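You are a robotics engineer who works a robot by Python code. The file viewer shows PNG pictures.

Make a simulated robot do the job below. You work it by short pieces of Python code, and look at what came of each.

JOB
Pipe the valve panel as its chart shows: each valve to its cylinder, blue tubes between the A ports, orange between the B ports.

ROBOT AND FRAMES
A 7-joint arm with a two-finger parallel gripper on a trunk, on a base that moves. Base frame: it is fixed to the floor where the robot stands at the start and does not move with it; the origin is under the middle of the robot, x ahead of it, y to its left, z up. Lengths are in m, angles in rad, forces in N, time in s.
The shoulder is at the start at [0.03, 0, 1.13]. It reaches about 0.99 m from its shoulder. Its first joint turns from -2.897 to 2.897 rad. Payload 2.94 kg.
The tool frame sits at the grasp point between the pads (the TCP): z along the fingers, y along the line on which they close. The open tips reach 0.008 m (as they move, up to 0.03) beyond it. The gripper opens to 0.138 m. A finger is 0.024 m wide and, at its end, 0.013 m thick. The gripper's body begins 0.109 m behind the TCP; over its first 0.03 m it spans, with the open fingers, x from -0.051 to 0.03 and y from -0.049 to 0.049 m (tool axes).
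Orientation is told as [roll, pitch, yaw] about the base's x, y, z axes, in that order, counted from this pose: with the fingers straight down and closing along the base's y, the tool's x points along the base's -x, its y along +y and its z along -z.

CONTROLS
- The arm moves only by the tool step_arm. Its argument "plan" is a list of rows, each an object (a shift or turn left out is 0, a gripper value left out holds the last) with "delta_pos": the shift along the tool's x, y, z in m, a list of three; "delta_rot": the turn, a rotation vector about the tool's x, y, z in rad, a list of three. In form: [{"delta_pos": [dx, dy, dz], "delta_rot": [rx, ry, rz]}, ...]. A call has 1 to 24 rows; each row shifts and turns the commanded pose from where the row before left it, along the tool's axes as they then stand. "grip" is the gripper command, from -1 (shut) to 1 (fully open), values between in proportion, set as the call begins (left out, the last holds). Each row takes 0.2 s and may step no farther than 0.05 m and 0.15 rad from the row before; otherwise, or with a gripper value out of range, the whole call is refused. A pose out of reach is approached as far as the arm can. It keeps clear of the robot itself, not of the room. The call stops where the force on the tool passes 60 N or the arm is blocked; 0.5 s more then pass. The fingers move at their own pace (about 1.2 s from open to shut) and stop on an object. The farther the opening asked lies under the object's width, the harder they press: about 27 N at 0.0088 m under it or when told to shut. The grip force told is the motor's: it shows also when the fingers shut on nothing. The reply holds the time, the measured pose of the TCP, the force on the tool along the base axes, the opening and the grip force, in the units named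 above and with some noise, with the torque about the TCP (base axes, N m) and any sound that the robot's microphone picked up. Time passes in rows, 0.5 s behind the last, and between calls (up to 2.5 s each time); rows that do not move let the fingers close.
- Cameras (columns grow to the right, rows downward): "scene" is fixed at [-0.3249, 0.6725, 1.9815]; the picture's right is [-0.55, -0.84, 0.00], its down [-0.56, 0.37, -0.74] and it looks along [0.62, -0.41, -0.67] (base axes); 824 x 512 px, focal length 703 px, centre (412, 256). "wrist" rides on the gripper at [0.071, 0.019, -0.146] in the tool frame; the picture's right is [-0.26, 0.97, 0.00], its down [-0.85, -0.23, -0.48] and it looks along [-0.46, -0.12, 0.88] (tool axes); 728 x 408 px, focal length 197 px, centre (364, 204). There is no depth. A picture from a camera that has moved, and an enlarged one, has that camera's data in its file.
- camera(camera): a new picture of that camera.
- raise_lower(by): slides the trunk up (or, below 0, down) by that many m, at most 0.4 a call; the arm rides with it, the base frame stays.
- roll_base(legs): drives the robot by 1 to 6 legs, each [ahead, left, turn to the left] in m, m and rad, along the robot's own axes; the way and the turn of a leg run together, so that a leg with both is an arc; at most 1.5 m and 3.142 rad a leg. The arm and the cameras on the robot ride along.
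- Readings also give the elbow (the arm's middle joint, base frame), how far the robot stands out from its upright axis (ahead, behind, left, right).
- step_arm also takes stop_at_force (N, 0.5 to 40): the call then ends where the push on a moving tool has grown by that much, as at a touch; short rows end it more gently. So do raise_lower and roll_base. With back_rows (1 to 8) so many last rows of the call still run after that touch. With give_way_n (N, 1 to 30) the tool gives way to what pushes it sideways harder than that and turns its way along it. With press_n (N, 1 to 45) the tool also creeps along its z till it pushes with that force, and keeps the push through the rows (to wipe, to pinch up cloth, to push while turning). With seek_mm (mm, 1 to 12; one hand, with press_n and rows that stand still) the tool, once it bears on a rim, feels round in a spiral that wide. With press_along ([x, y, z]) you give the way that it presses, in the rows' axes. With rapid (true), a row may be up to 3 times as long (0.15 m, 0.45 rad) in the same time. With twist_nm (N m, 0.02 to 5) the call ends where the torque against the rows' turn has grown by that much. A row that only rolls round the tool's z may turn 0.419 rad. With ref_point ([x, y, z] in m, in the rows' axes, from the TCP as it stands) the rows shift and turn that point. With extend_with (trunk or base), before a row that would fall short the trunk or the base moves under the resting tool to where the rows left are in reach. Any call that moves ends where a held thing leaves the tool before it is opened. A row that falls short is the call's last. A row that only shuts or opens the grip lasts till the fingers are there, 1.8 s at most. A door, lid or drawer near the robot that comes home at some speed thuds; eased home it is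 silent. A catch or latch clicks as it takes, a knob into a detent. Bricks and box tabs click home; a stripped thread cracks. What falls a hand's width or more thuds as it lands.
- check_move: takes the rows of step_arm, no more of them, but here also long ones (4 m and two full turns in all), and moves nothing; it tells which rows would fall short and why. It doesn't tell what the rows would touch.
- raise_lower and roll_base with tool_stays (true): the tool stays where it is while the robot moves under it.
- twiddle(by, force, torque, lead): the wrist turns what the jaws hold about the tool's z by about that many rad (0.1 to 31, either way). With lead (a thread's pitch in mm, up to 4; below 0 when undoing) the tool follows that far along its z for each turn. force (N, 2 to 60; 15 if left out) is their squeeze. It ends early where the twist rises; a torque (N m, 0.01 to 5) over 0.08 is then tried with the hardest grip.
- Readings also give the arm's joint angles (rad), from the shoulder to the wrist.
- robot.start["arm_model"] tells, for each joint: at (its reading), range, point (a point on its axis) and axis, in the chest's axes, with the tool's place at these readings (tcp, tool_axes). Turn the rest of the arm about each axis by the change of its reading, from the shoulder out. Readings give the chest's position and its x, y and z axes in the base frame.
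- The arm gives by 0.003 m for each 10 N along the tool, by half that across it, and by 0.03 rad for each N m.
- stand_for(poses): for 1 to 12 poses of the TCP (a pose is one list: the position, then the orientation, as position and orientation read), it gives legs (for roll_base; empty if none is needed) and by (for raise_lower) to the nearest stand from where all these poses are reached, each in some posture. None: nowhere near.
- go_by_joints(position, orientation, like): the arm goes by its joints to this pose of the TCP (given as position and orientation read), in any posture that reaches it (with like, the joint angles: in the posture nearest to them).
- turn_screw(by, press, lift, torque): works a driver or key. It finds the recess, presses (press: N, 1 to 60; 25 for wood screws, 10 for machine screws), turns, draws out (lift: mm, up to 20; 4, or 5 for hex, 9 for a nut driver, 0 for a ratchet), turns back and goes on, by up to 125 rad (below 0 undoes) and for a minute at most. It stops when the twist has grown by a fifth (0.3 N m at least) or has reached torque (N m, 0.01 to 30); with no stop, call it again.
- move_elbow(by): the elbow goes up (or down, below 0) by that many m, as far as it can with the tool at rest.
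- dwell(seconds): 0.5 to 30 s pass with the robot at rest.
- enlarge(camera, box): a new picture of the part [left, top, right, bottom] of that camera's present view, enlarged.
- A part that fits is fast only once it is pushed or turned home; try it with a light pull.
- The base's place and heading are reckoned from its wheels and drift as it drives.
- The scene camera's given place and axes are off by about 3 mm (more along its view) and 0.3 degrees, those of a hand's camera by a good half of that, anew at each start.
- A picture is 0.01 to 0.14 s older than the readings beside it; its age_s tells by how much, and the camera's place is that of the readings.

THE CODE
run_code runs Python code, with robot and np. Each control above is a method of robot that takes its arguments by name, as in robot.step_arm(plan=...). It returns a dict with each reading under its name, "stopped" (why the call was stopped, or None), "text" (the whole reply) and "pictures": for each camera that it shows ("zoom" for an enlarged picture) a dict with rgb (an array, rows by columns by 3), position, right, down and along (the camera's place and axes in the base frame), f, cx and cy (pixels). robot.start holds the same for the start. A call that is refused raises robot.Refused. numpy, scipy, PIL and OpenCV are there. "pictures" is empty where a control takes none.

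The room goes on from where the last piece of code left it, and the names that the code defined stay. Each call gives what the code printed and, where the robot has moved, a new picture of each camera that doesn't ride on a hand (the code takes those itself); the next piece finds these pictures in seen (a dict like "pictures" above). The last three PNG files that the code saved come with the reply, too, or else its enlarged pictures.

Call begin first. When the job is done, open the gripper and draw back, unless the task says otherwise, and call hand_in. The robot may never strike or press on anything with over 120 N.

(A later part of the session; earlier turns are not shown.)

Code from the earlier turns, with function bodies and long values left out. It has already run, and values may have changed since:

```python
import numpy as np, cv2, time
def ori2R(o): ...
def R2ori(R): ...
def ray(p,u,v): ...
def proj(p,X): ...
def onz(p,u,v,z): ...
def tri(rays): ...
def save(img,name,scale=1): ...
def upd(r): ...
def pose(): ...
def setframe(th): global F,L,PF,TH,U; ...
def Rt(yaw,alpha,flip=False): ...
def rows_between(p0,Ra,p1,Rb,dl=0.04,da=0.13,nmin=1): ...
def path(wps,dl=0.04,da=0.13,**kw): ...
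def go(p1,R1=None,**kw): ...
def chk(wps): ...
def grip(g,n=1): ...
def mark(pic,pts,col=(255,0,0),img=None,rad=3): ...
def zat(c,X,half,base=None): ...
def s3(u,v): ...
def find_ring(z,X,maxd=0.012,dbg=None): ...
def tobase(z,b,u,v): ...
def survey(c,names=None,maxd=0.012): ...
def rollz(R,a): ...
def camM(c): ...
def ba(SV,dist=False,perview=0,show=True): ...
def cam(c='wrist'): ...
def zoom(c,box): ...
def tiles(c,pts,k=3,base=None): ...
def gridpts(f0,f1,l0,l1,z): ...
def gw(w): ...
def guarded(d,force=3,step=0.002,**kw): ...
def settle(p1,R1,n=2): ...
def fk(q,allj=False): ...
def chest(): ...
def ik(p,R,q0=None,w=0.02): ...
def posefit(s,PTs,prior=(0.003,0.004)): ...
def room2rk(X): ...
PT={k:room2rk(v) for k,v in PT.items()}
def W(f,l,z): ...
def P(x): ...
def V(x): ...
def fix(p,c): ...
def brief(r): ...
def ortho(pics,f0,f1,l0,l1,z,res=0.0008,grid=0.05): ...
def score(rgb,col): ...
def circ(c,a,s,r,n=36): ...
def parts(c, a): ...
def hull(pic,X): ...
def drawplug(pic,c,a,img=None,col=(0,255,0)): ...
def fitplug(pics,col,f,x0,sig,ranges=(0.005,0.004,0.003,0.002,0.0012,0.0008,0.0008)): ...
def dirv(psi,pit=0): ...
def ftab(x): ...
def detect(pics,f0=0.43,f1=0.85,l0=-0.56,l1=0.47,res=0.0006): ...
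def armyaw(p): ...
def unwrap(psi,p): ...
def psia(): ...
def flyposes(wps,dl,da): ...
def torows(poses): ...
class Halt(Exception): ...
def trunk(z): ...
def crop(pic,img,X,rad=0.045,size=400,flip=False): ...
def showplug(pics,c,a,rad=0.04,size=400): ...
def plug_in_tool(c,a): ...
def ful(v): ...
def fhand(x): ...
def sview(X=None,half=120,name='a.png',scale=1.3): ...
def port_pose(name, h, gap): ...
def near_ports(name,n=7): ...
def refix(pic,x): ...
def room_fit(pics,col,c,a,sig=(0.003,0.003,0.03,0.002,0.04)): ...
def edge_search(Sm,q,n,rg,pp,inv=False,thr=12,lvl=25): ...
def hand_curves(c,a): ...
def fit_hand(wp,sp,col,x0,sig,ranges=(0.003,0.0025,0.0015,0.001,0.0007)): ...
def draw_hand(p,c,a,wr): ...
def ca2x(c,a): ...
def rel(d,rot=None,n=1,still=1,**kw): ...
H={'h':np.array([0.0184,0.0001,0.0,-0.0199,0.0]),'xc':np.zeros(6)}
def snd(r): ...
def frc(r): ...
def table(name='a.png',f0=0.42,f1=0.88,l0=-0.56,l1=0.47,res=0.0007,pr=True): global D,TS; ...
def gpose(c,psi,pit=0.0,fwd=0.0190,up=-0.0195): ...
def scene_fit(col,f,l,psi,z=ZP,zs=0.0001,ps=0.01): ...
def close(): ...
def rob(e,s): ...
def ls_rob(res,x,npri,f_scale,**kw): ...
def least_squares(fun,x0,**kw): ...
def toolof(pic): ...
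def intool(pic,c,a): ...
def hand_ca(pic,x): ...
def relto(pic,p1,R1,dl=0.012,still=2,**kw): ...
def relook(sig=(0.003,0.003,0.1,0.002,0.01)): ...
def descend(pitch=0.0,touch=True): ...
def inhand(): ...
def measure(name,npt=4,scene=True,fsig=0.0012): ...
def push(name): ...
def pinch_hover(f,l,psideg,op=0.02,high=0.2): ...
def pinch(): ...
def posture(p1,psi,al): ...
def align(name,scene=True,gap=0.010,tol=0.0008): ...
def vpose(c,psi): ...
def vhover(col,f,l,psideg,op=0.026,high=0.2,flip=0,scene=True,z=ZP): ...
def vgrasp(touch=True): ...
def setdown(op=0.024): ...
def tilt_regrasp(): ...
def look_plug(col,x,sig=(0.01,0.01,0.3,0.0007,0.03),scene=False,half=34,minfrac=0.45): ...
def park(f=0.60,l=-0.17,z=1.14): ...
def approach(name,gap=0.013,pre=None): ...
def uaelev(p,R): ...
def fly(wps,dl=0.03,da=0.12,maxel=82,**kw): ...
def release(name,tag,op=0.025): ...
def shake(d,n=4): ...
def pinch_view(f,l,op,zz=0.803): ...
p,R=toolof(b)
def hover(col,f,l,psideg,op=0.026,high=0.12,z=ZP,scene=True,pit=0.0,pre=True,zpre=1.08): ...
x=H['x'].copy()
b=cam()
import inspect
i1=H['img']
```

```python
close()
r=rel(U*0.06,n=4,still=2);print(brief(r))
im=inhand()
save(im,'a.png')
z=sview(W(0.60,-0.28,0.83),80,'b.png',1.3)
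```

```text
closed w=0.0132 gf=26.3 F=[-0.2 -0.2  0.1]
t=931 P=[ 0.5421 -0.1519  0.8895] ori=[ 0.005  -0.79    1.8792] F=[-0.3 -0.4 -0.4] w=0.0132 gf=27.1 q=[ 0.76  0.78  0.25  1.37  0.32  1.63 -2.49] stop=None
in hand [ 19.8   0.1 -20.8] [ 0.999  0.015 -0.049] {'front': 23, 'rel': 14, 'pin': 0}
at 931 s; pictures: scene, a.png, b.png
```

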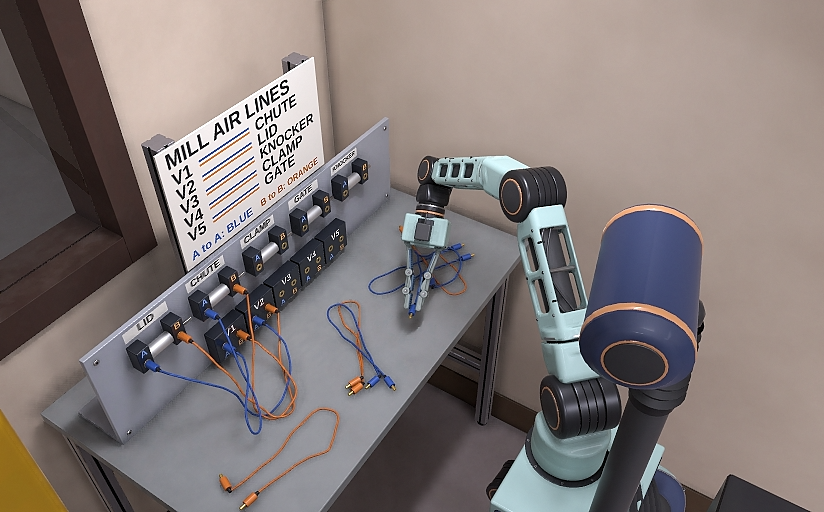

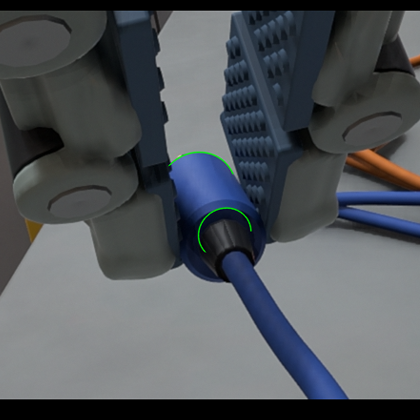

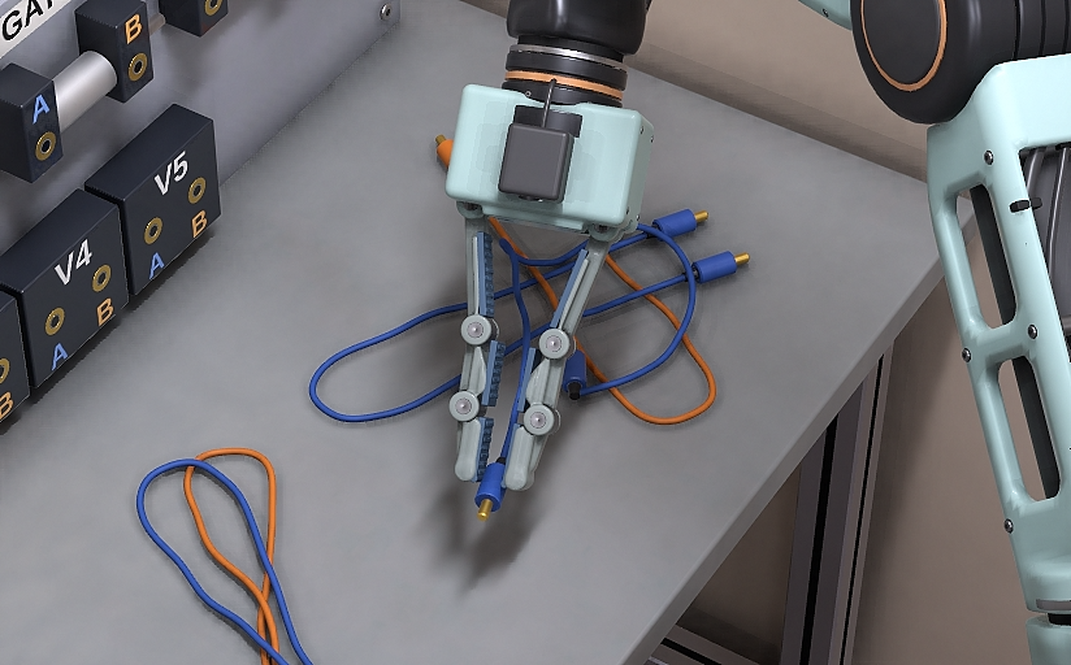

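```python
r=fly([(W(0.58,-0.20,1.02),np.radians(80),0.55),(W(0.62,-0.26,1.15),np.radians(45),0.35)],dl=0.02);print(brief(r))
z=sview(W(0.62,-0.28,0.92),110,'a.png',1.2)
```

```text
t=935 P=[ 0.618  -0.2601  1.1513] ori=[ 0.001  -0.35    0.7912] F=[-0.1  0.  -0.7] w=0.0129 gf=26.8 q=[ 0.66  0.52  0.04  0.83  0.33  1.73 -1.36] stop=None
at 935 s; pictures: scene, a.png
```

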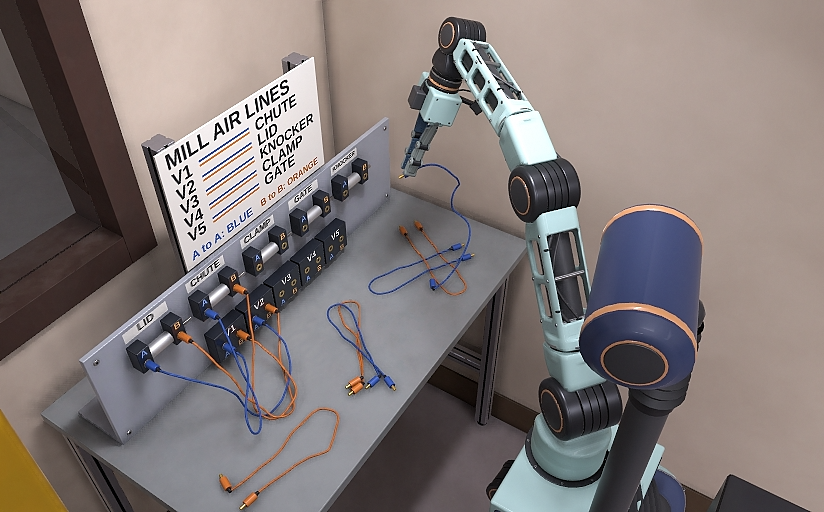

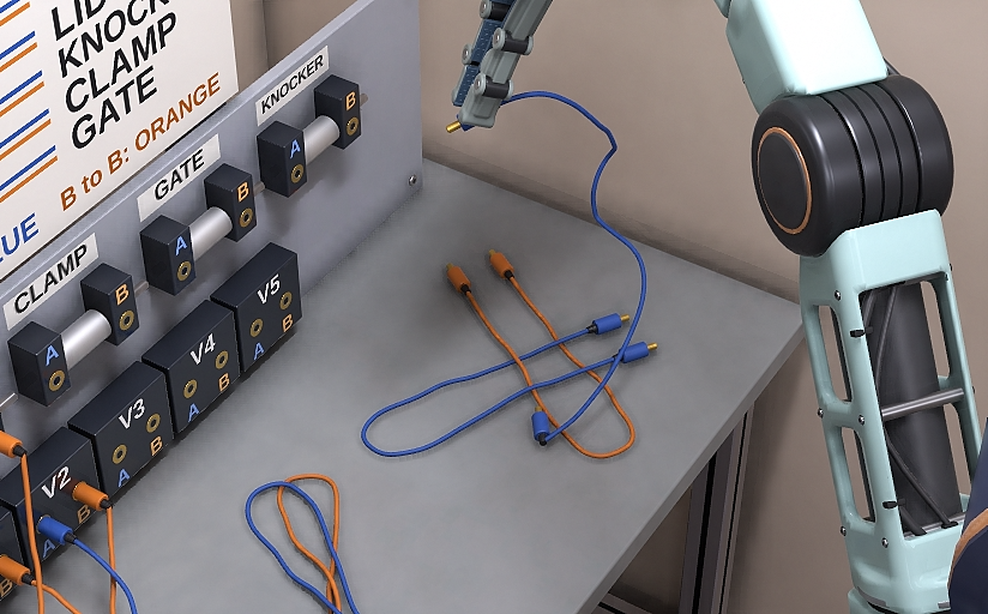

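```python
trunk(1.2)
r=fly([(W(0.60,-0.20,1.42),np.radians(20),0.4)],dl=0.015);r=upd(robot.dwell(seconds=3));print(brief(r))
z=sview(W(0.60,-0.22,1.0),150,'a.png',1.0)
```

```text
t=943 P=[ 0.5974 -0.1998  1.4185] ori=[-0.001  -0.401   0.3522] F=[ 0.5 -0.2 -0.4] w=0.0129 gf=27.1 q=[ 0.54  0.25 -0.02  1.04  0.32  1.6  -0.87] stop=None
at 943 s; pictures: scene, a.png
```

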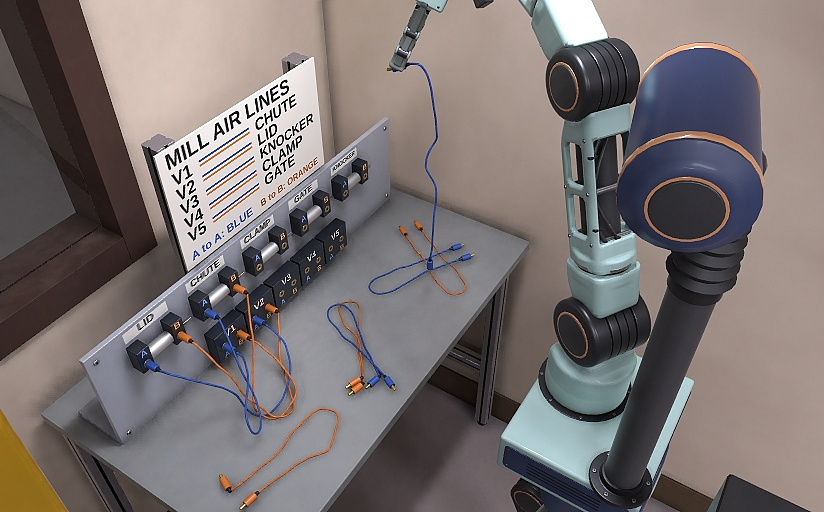

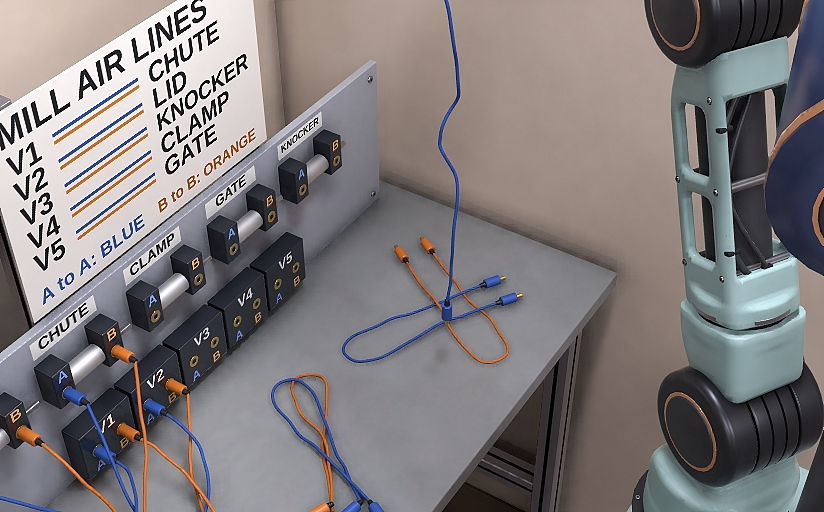

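```python
r=fly([(W(0.595,-0.10,1.41),np.radians(30),0.4)],dl=0.008);r=upd(robot.dwell(seconds=4));print(brief(r))
b=cam();zw=zat('wrist',W(0.54,-0.12,0.87),40,b);zs=zat('scene',W(0.54,-0.12,0.87),60)
pts=[W(f,l,0.87) for f in (0.50,0.55) for l in (-0.15,-0.10)]
save(np.hstack([mark(zw,pts)[:408],mark(zs,pts)[50:458]]),'a.png')
print([np.round(proj(zw,p)) for p in pts],[np.round(proj(zs,p)) for p in pts])
```

```text
t=951 P=[ 0.5961 -0.0993  1.4115] ori=[ 0.001  -0.404   0.5242] F=[ 0.3  0.9 -0.6] w=0.0129 gf=26.2 q=[ 0.42  0.13  0.06  1.22  0.3   1.54 -0.87] stop=None
[array([ 310., -131.]), array([428., -83.]), array([295.,  32.]), array([404.,  72.])] [array([512., 251.]), array([459., 314.]), array([428., 212.]), array([375., 273.])]
at 951 s; pictures: scene, a.png
```

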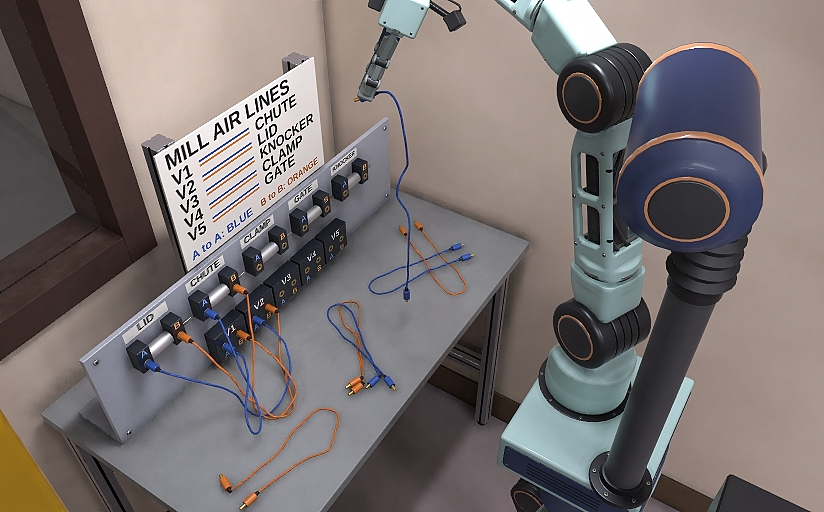

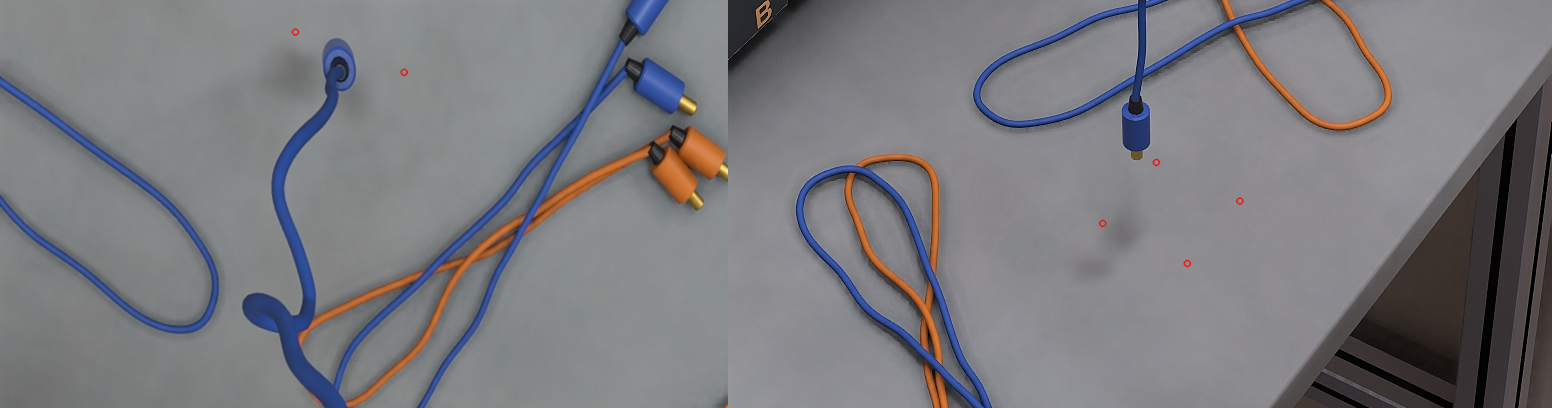

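```python
r=fly([(W(0.575,-0.065,1.37),np.radians(30),0.25)],dl=0.008);r=upd(robot.dwell(seconds=2));print(brief(r))
r=fly([(W(0.575,-0.07,1.325),np.radians(30),0.25),(W(0.58,-0.13,1.305),np.radians(30),0.25),(W(0.60,-0.21,1.255),np.radians(25),0.25)],dl=0.01);print(brief(r))
z=sview(W(0.58,-0.15,0.9),110,'a.png',1.2)
```

```text
t=955 P=[ 0.5766 -0.0653  1.3694] ori=[ 0.001  -0.248   0.5222] F=[-0.9  0.6 -0.8] w=0.0129 gf=27.2 q=[ 0.33  0.1   0.1   1.34  0.16  1.52 -0.75] stop=None
t=960 P=[ 0.5978 -0.2115  1.2548] ori=[-0.001  -0.25    0.4392] F=[-0.7 -0.7 -0.8] w=0.0129 gf=26.5 q=[ 0.5   0.28 -0.02  1.44  0.22  1.29 -1.01] stop=None
at 960 s; pictures: scene, a.png
```

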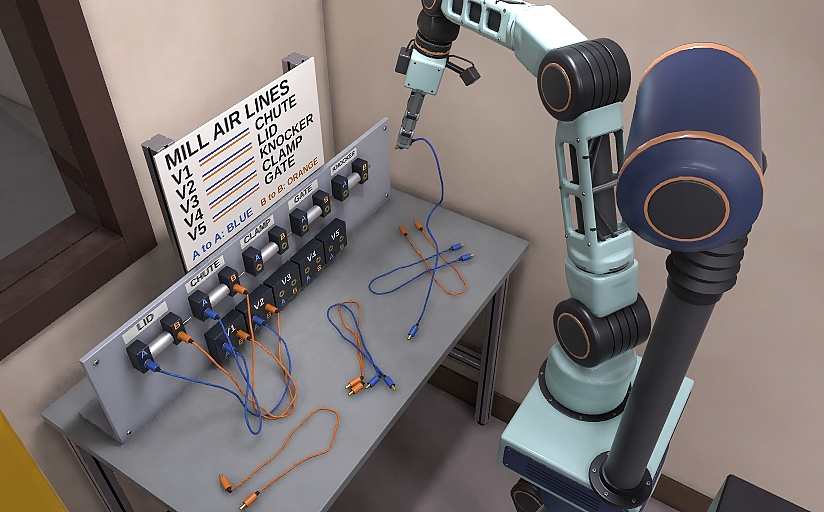

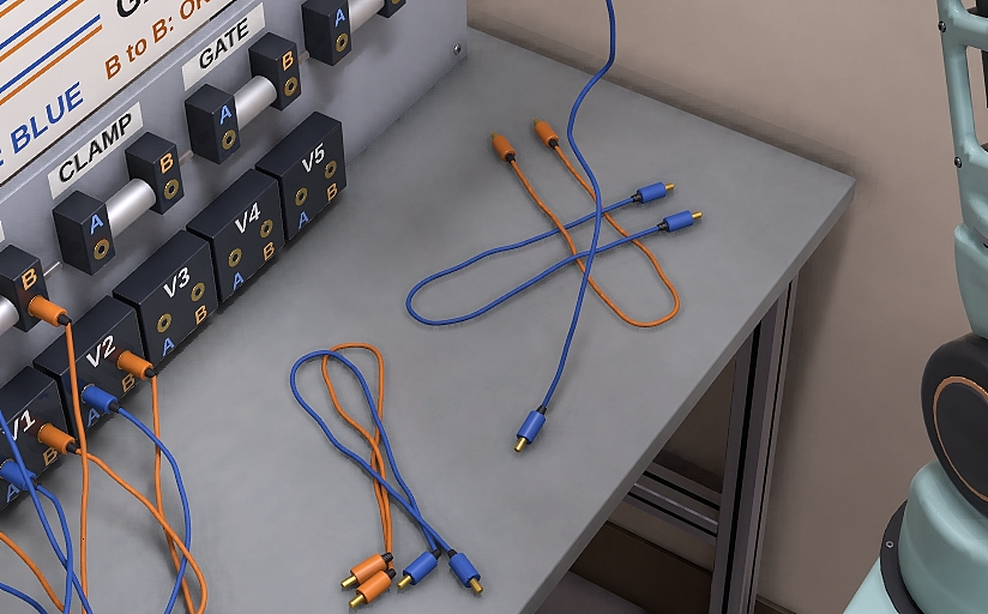

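```python
r=fly([(W(0.66,-0.23,1.20),np.radians(10),0.35)],dl=0.012)
trunk(1.08)
r=fly([(W(0.69,-0.17,1.10),0,0.5)],dl=0.015);print(brief(r))
r=upd(robot.raise_lower(by=float(0.95-chest()[0][2]),tool_stays=True));print(brief(r))
r=fly([(W(0.70,-0.13,1.02),0,0.65)],dl=0.015)
approach('V4A');align('V4A')
save(H['img'],'a.png');z=sview(W(0.66,-0.15,0.85),90,'b.png',1.2)
```

```text
t=966 P=[ 0.6897 -0.1716  1.1023] ori=[ 0.003  -0.503   0.0012] F=[ 0.8 -0.5  0.1] w=0.0129 gf=26.7 q=[ 0.33  0.27 -0.04  1.62  0.27  0.79 -0.53] stop=None
t=968 P=[ 0.6894 -0.1718  1.1026] ori=[ 0.004  -0.5     0.0022] F=[-0.   0.7 -0.9] w=0.0129 gf=27.1 q=[ 0.33  0.25 -0.06  1.28  0.22  1.15 -0.43] stop=None
t=975 P=[ 0.7576 -0.1159  0.8773] ori=[-0.001  -0.785   0.0052] F=[-0.2 -0.1  0.2] w=0.0129 gf=27.4 q=[ 0.46  0.42  0.26  1.87  0.68  0.14 -0.91] stop=None
V4A rings 4 0.02 camoff [ 0.6  0.3 -1.2] {'front': 23, 'rel': 30, 'pin': 23} tip-port mm [-14.8   2.7   0.3] yaw/pitch 0.007 0.025 in hand [ 17.2   0.6 -20.6]
V4A rings 4 0.02 camoff [0.  0.1 1. ] {'front': 23, 'rel': 30, 'pin': 22} tip-port mm [-10.7  -0.2  -0.5] yaw/pitch 0.009 0.025 in hand [ 16.8   0.6 -20.5]
at 975 s; pictures: scene, a.png, b.png
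```

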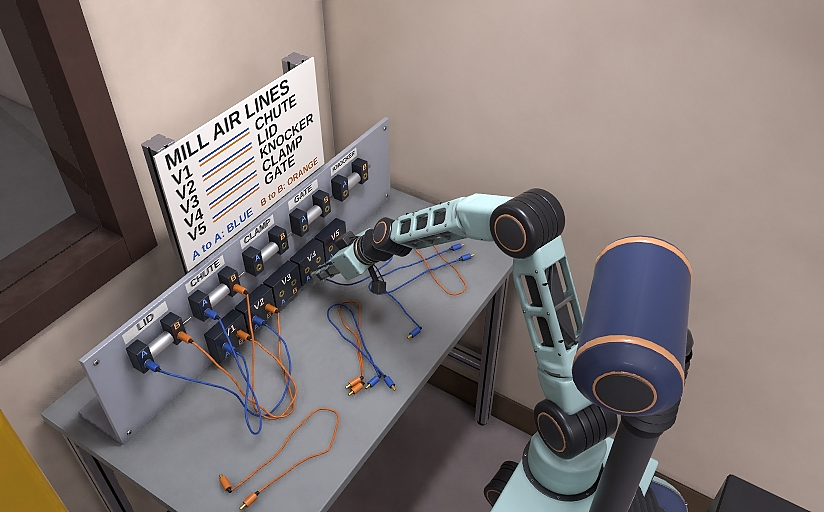

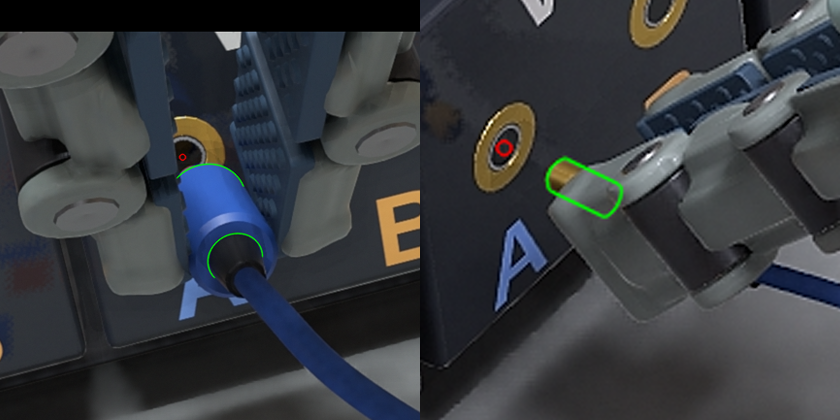

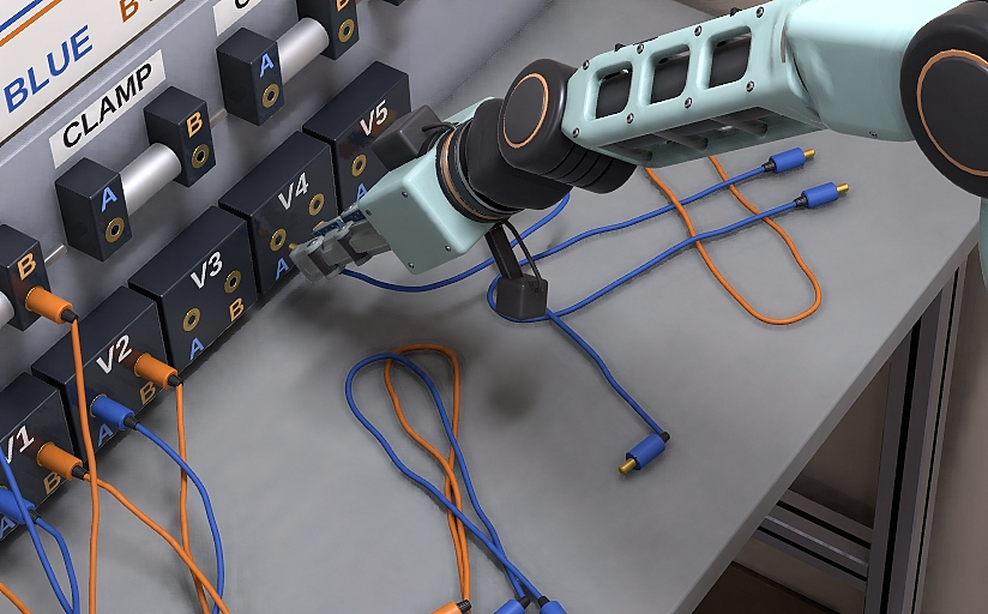

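```python
push('V4A')
b=cam();z=zat('wrist',PT['V4A']-F*0.015,40,b);zs=zat('scene',PT['V4A'],43)
save(np.hstack([crop(z,z['rgb'],PT['V4A']-F*0.015,0.04,420,True),crop(zs,zs['rgb'],PT['V4A'],0.04,420,False)]),'a.png')
```

```text
772:[0, 0, 0] 774:[0, 0, 0] 775:[-2, 0, 1] 777:[-4, 0, 0] 779:[-5, 0, 1] 779:[-7, -1, 0] 780:[-9, 0, 1] 781:[-12, 0, 2] 784:[-10, 1, 1]* 785:[-13, 1, 2] 785:[-17, 2, 2] snap True cmd depth 18
pull 785:[0, 2, 0] 785:[0, 2, -2] 785:[3, 2, 0] w 0.0129
at 991 s; pictures: scene, a.png
```

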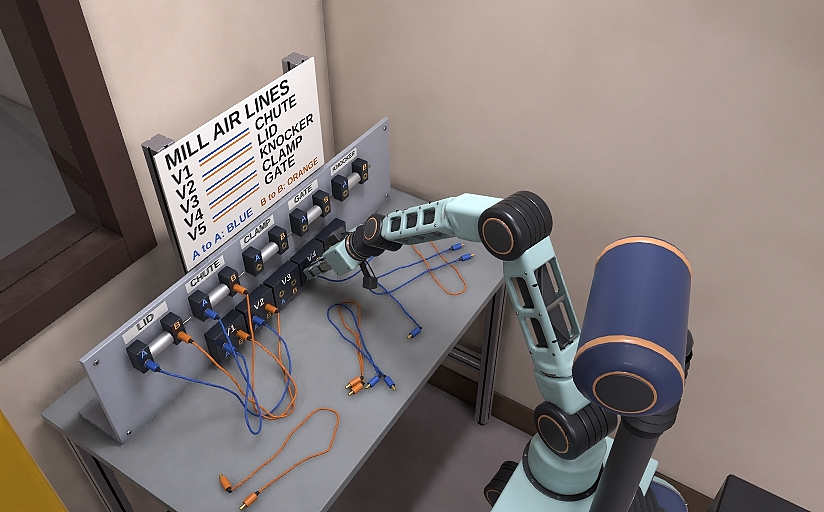

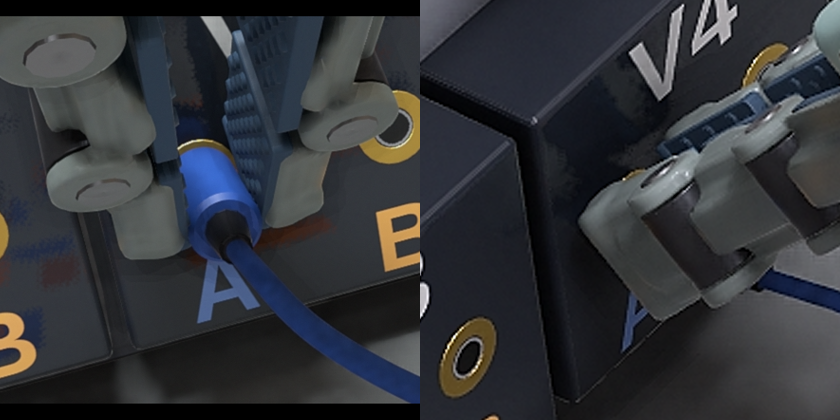

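```python
release('V4A','B3');park();table()
```

```text
released [-0.5 -0.2  0.6]
posture t=996 P=[ 0.5992 -0.1703  1.1416] ori=[ 0.001  -0.357  -0.0008] F=[ 0.1  0.2 -0.6] w=0.0247 gf=0.1 q=[ 0.36  0.14 -0.06  1.26  0.15  1.42 -0.42] stop=None
b 0.590 -0.427 -122; b 0.552 -0.406 -123; b 0.527 0.028 82; b 0.527 -0.132 79; b 0.501 0.013 154; o 0.844 0.081 -5; o 0.844 -0.014 -15; o 0.740 -0.408 -31; o 0.717 -0.446 -30; o 0.626 0.365 -21; o 0.564 0.365 83; o 0.553 0.056 107
at 996 s; pictures: scene, a.png
```

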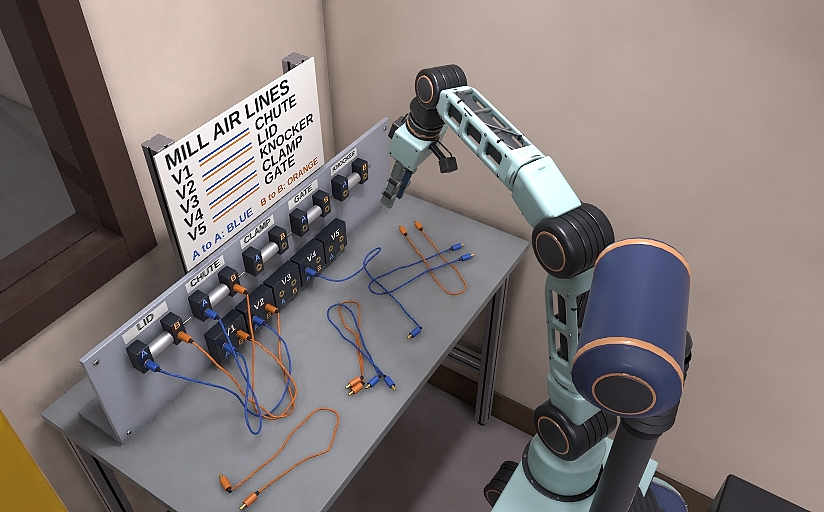

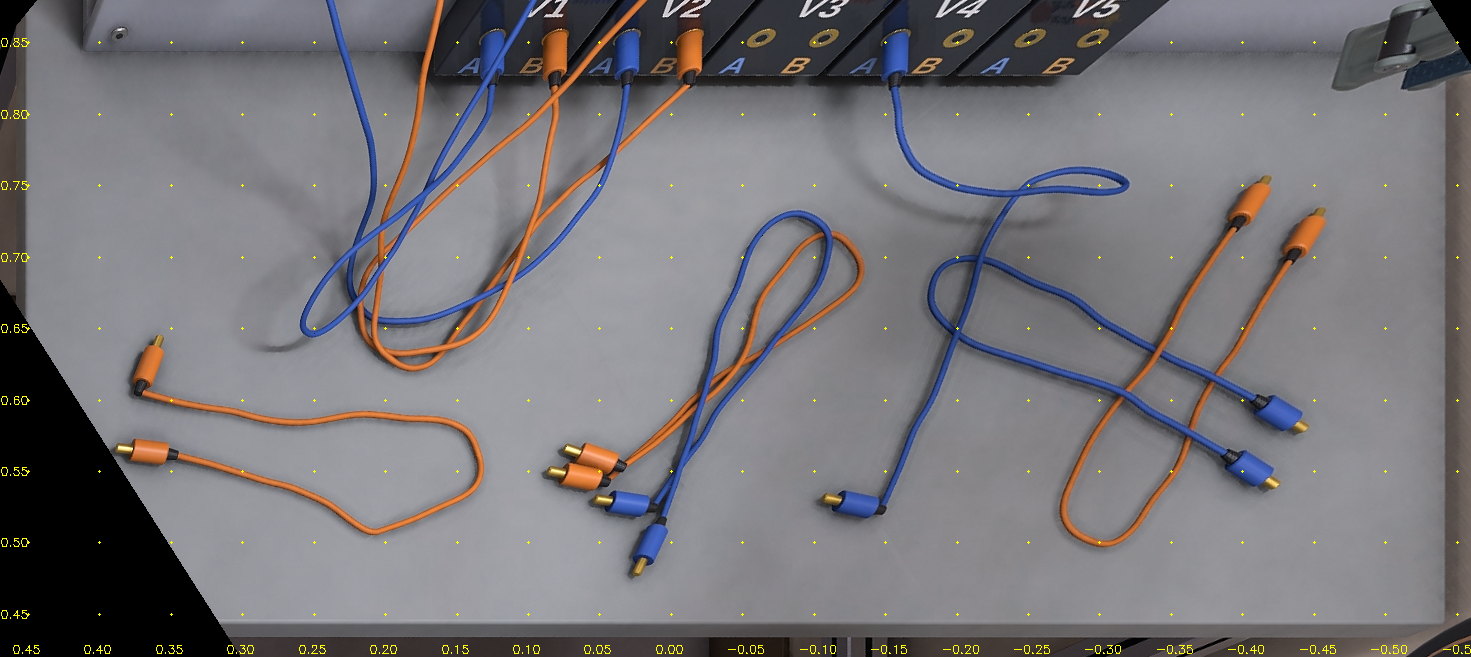

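```python
trunk(1.0)
fly([(W(0.58,-0.05,1.08),np.radians(-10),0.1)])
x=vhover('b',0.501,0.013,154,op=0.022,flip=-1,high=0.18)
b=cam();z=zat('wrist',W(0.525,0.03,0.807),70,b);p,R=toolof(b)
pts=[p+R@np.array([x_,y_,0])-U*(p[2]-0.807) for x_ in(-.012,.012) for y_ in(-0.024,-0.011,0.011,0.024)]
zs=zat('scene',W(0.525,0.03,0.807),43)
save(np.hstack([crop(z,mark(z,pts),W(0.52,0.03,0.807),0.06,600,True),crop(zs,mark(zs,pts),W(0.52,0.03,0.807),0.06,600,False)]),'a.png')
```

```text
scene plug [0.4986 0.0147 0.8068] psi 154.5 pitch 0.5 err 0.10 frac 0.99
Traceback (most recent call last):
  File "code115", line 3, in <module>
    x=vhover('b',0.501,0.013,154,op=0.022,flip=-1,high=0.18)
  File "code48", line 7, in vhover
    r=fly([(p1+U*high,pt,0.0),(p1+U*0.05,pt,0.0)],grip=gw(op));r=upd(robot.dwell(seconds=0.5));print(brief(r))
  File "code64", line 9, in fly
    if max(el)>max(maxel,e0+0.5):raise Halt('upper arm would stand at %.0f deg at step %d/%d'%(max(el),int(np.argmax(el)),len(el)))
                                 ^^^^^^^^^^^^^^^^^^^^^^^^^^^^^^^^^^^^^^^^^^^^^^^^^^^^^^^^^^^^^^^^^^^^^^^^^^^^^^^^^^^^^^^^^^^^^^^^^^
Halt: upper arm would stand at 84 deg at step 4/10
at 999 s; pictures: scene, 1587_zoom.png
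```

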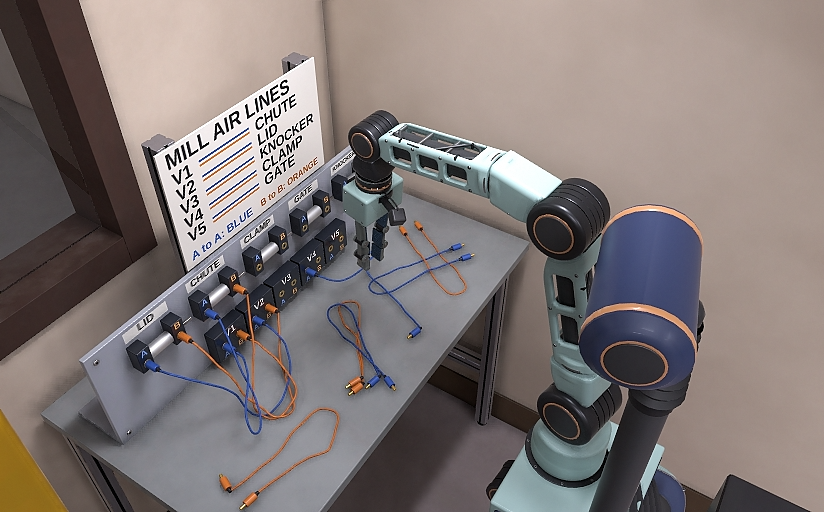

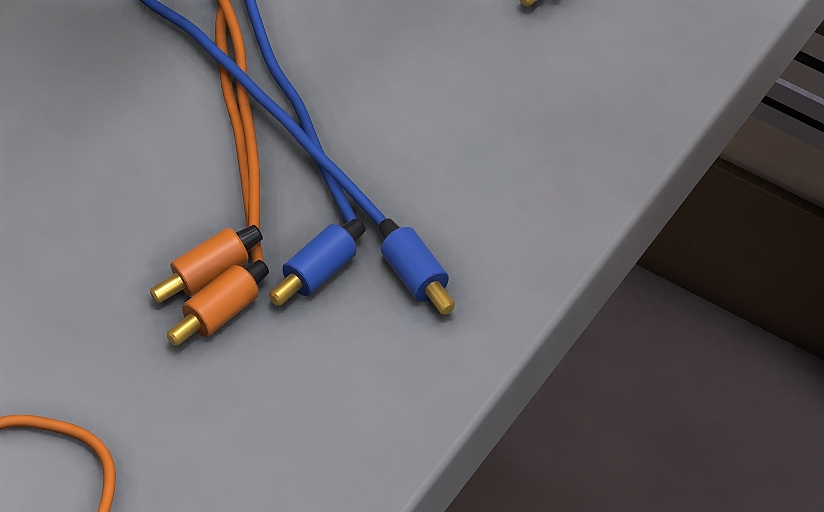

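```python
trunk(1.07)
x=vhover('b',0.501,0.013,154,op=0.022,flip=-1,high=0.15)
def fview(X,op,half=0.06,size=520,name='a.png',zz=0.807):
    b=cam();z=zat('wrist',X,70,b);p,R=toolof(b)
    pts=[p+R@np.array([x_,y_,0])-U*(p[2]-zz) for x_ in(-.012,.012) for y_ in(-op/2-0.013,-op/2,op/2,op/2+0.013)]
    zs=zat('scene',X,43)
    save(np.hstack([crop(z,mark(z,pts),X,half,size,True),crop(zs,mark(zs,pts),X,half,size,False)]),name)
fview(W(0.515,0.025,0.807),0.022)
```

```text
scene plug [0.4986 0.0147 0.8068] psi 154.5 pitch 0.5 err 0.11 frac 0.99
t=1004 P=[0.5016 0.017  0.8742] ori=[ 0.008   0.003  -0.4498] F=[-0.1 -0.3 -0.4] w=0.0220 gf=0.1 q=[ 0.08  0.31  0.14  2.18 -0.06  0.65  0.55] stop=None
plug [0.5012 0.017  0.8062] psi 154.5 pitch 1.0 err 0.05 frac 0.99
at 1004 s; pictures: scene, a.png
```

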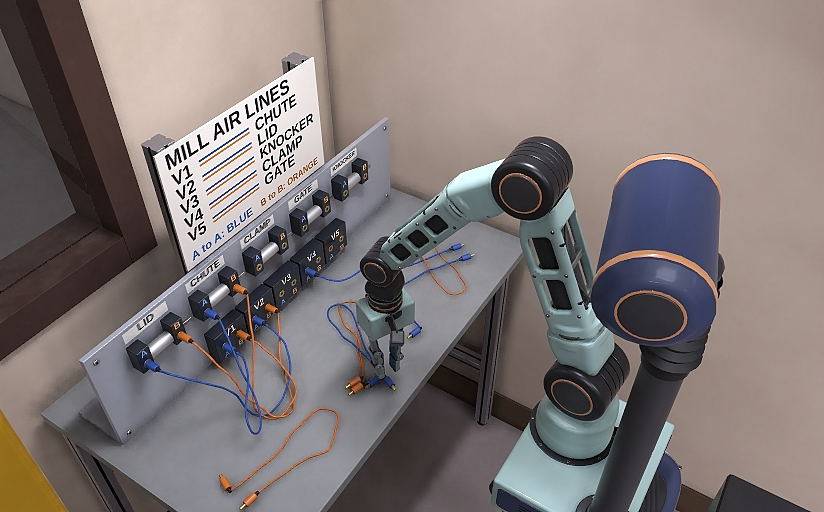

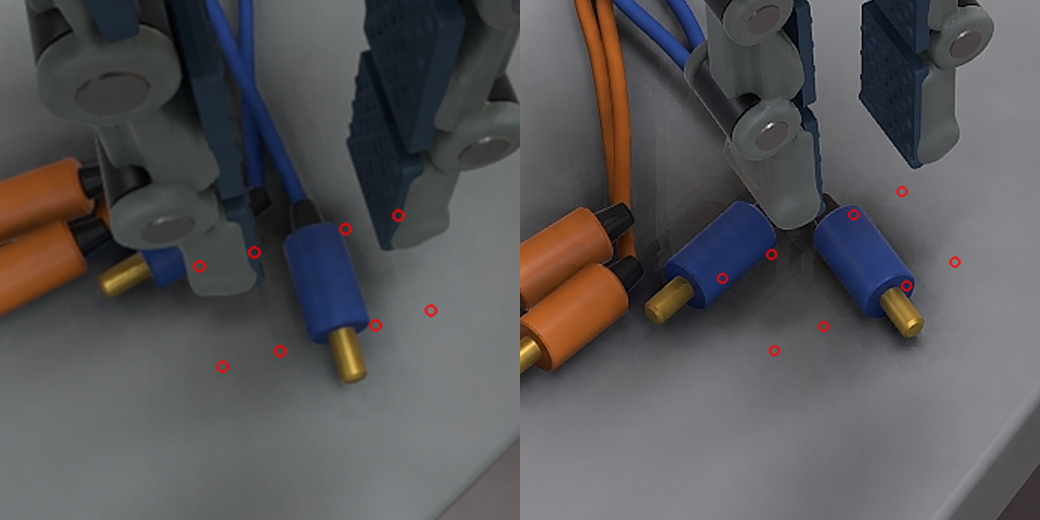

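```python
x=H['x'].copy();x[0]+=0.006*np.cos(x[2]);x[1]+=0.006*np.sin(x[2]);H['x']=x
vgrasp()
p,_=pose();q=P(p)
r=fly([(p+U*0.02,None,0.0),(W(0.515,-0.05,0.85),np.radians(-75),0.0)],dl=0.008,da=0.08);print(brief(r))
setdown()
r=rel(U*0.05,n=3,still=2)
fview(W(0.525,-0.02,0.807),0.024,half=0.08)
```

```text
touch [0.4926 0.0176 0.8286]
closed w=0.0127 [-0.1  0.2  0.2]
t=1012 P=[ 0.5139 -0.0494  0.8535] ori=[ 0.003   0.001  -1.3168] F=[0.2 0.2 0.7] w=0.0127 gf=26.7 q=[ 0.03  0.39 -0.11  2.14  0.07  0.61  1.12] stop=None
set down touch [ 0.5161 -0.0504  0.8286]
at 1018 s; pictures: scene, a.png
```

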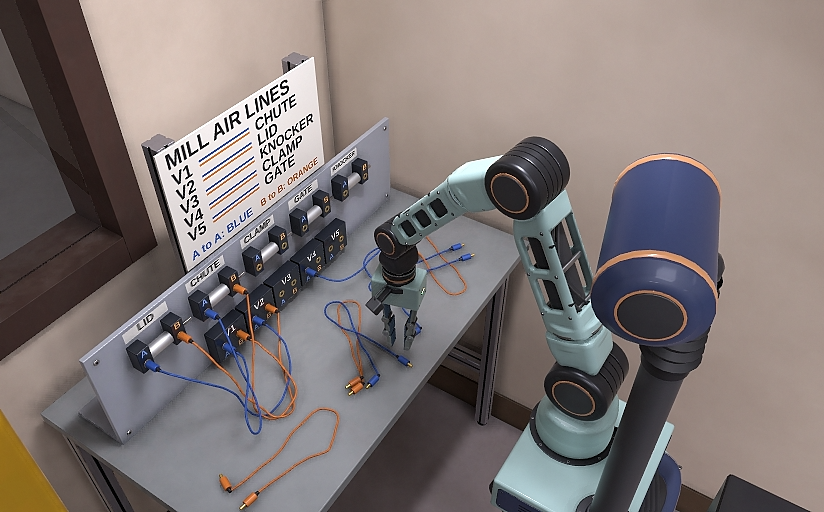

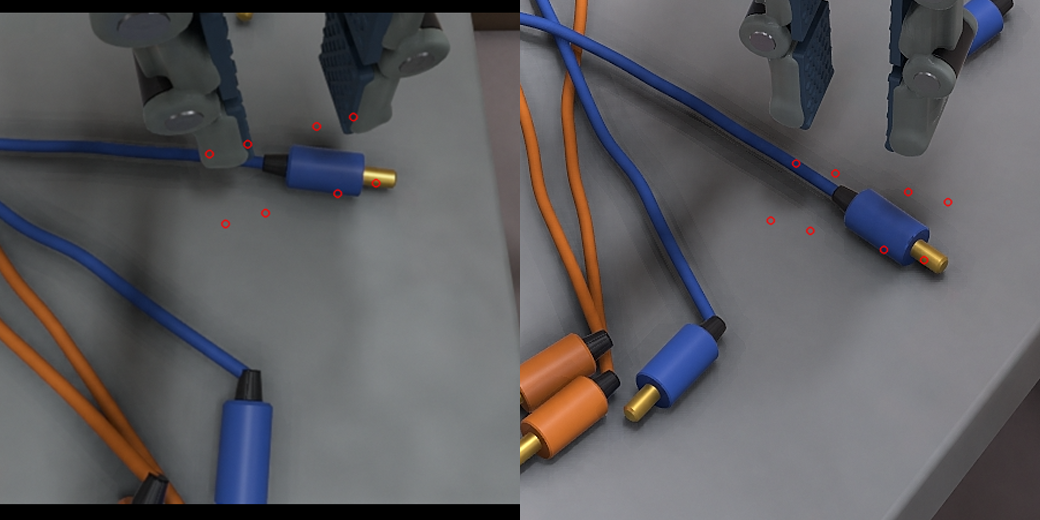

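```python
fly([(W(0.56,-0.08,1.02),np.radians(-30),0.05),(W(0.60,-0.17,1.18),0,0.3)])
table(l0=-0.30,l1=0.20,f1=0.80,res=0.0005)
```

```text
b 0.529 0.027 87; b 0.527 -0.132 79; b 0.506 -0.049 171; o 0.553 0.056 107
at 1021 s; pictures: scene, a.png
```

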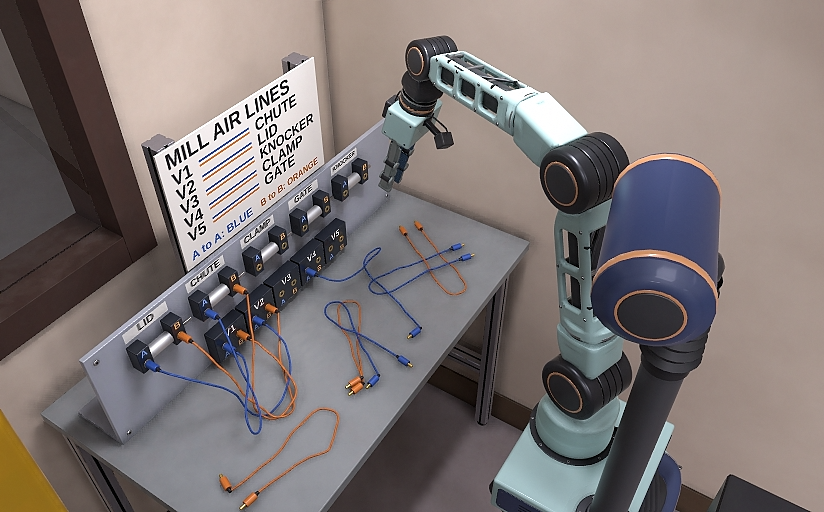

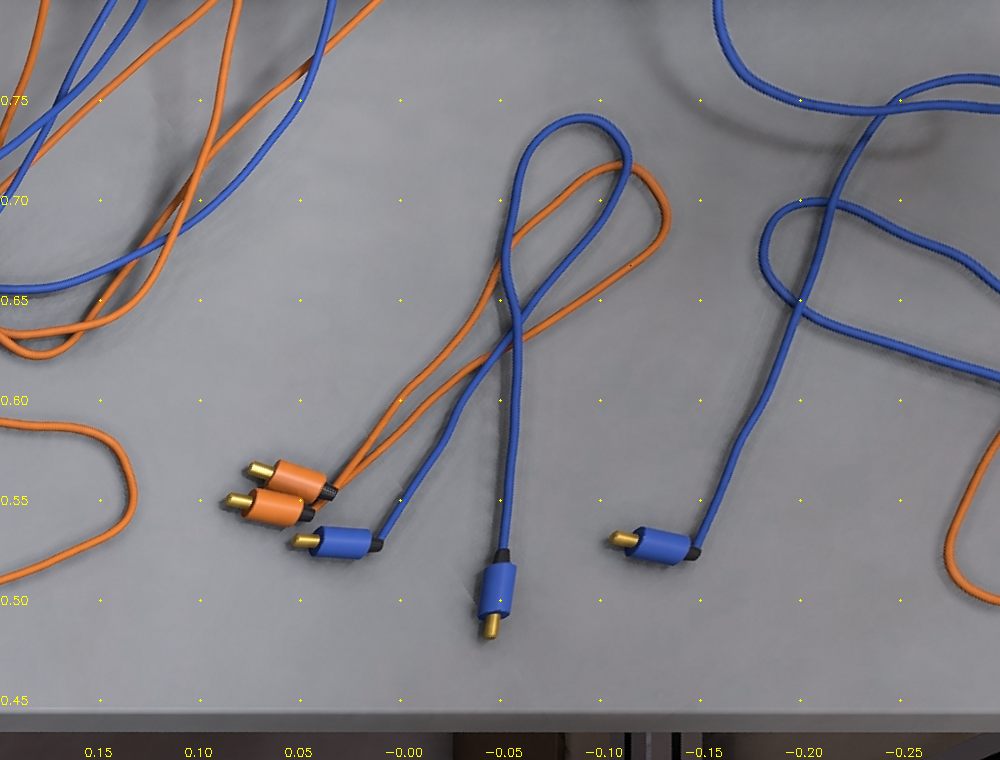

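```python
hover('b',0.506,-0.049,171)
i1=H['img']
descend()
save(np.vstack([i1[:,:840],H['img'][:,:840]]),'a.png',0.8)
```

```text
scene plug [ 0.5043 -0.0487  0.8068] psi 171.3 pitch 0.5 err 0.11 frac 0.99
t=1029 P=[ 0.5233 -0.0508  0.8749] ori=[-0.001  -0.794  -3.2938] F=[-0.5 -0.2  0.2] w=0.0256 gf=0.0 q=[ 0.35  0.96  0.37  1.33 -0.2   1.7  -2.94] stop=None
plug [ 0.5013 -0.045   0.8075] psi 174.1 pitch -0.0 err 0.06 frac 0.70
plug [ 0.4999 -0.0466  0.8085] psi 174.1 pitch -0.4 err 0.06 frac 0.83
plug [ 0.5008 -0.0442  0.8091] psi 174.0 pitch -0.6 err 0.06 frac 0.82
touch in tool [ 20.2   0.3 -20.9] [ 1.    -0.005 -0.014]
at 1034 s; pictures: scene, a.png
```

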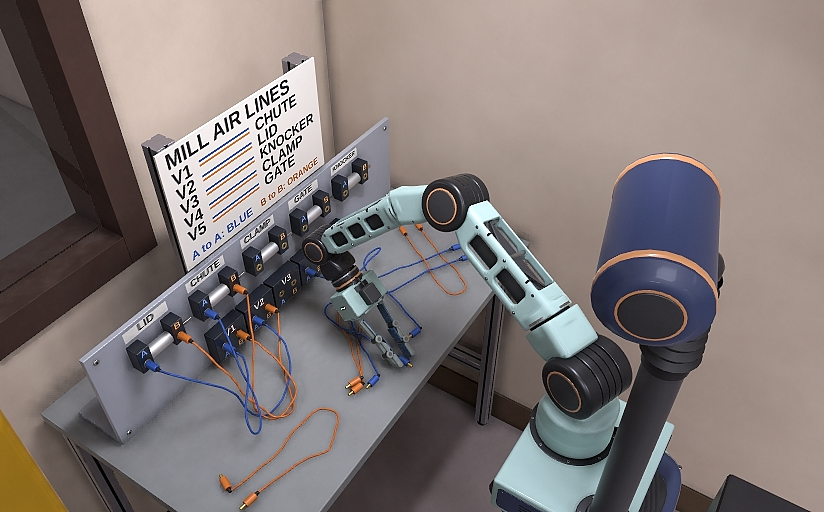

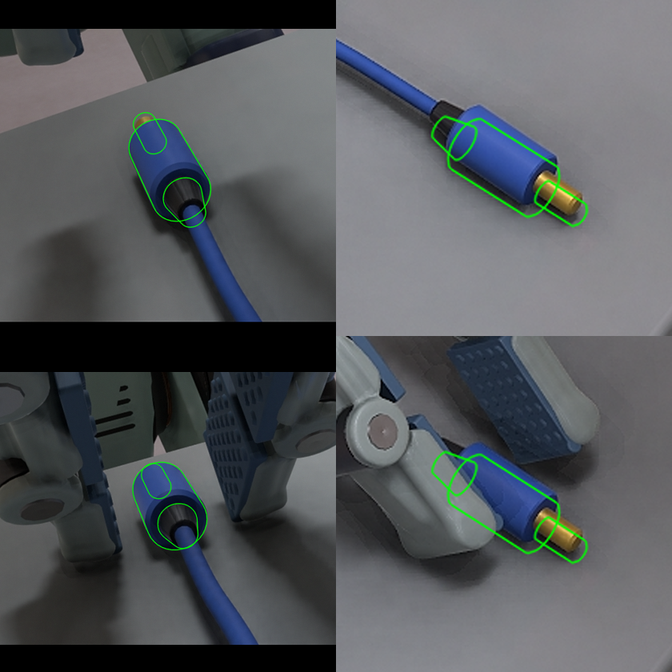

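```python
close()
r=rel(U*0.06,n=4,still=2);print(brief(r))
im=inhand();save(im,'b.png',0.7)
r=fly([(W(0.56,-0.05,1.02),np.radians(150),0.45),(W(0.62,-0.05,1.15),np.radians(90),0.3)],dl=0.02);print(brief(r))
z=sview(W(0.62,-0.05,0.92),110,'a.png',1.1)
```

```text
closed w=0.0126 gf=26.8 F=[-0.3 -0.1  0.2]
t=1037 P=[ 0.5173 -0.0502  0.8916] ori=[-0.01   -0.789  -3.2338] F=[-0.4 -0.1 -0.4] w=0.0126 gf=26.7 q=[ 0.4   0.94  0.48  1.36 -0.27  1.72 -2.92] stop=None
in hand [ 20.2   0.2 -20.4] [ 0.995 -0.017 -0.102] {'front': 24, 'rel': 16, 'pin': 0}
Traceback (most recent call last):
  File "code120", line 4, in <module>
    r=fly([(W(0.56,-0.05,1.02),np.radians(150),0.45),(W(0.62,-0.05,1.15),np.radians(90),0.3)],dl=0.02);print(brief(r))
  File "code64", line 9, in fly
    if max(el)>max(maxel,e0+0.5):raise Halt('upper arm would stand at %.0f deg at step %d/%d'%(max(el),int(np.argmax(el)),len(el)))
                                 ^^^^^^^^^^^^^^^^^^^^^^^^^^^^^^^^^^^^^^^^^^^^^^^^^^^^^^^^^^^^^^^^^^^^^^^^^^^^^^^^^^^^^^^^^^^^^^^^^^
Halt: upper arm would stand at 87 deg at step 25/58
at 1037 s; pictures: scene, b.png
```

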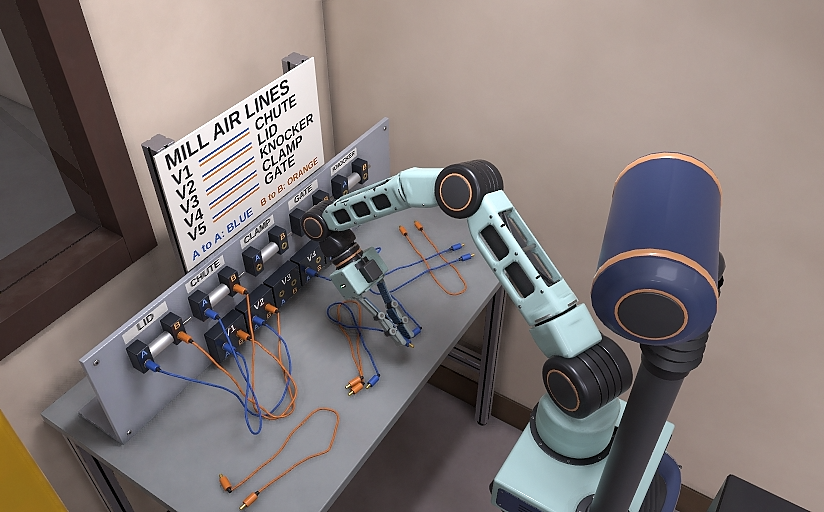

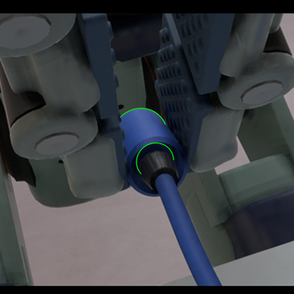

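```python
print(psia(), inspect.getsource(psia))
_psia=psia
def psia():
    ps,al=_psia()
    if ps<np.radians(-175): ps+=2*np.pi
    return ps,al
print(psia())
r=fly([(W(0.56,-0.05,1.02),np.radians(150),0.45),(W(0.62,-0.05,1.15),np.radians(90),0.3)],dl=0.02);print(brief(r))
z=sview(W(0.62,-0.05,0.92),110,'a.png',1.1)
```

```text
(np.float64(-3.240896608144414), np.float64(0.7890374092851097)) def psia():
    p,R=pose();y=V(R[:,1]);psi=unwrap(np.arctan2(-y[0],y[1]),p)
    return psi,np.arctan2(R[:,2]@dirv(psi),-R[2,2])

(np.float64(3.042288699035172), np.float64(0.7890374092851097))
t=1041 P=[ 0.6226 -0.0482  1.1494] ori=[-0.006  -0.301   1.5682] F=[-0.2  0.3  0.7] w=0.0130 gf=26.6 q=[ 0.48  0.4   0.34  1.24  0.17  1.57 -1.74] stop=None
at 1041 s; pictures: scene, a.png
```

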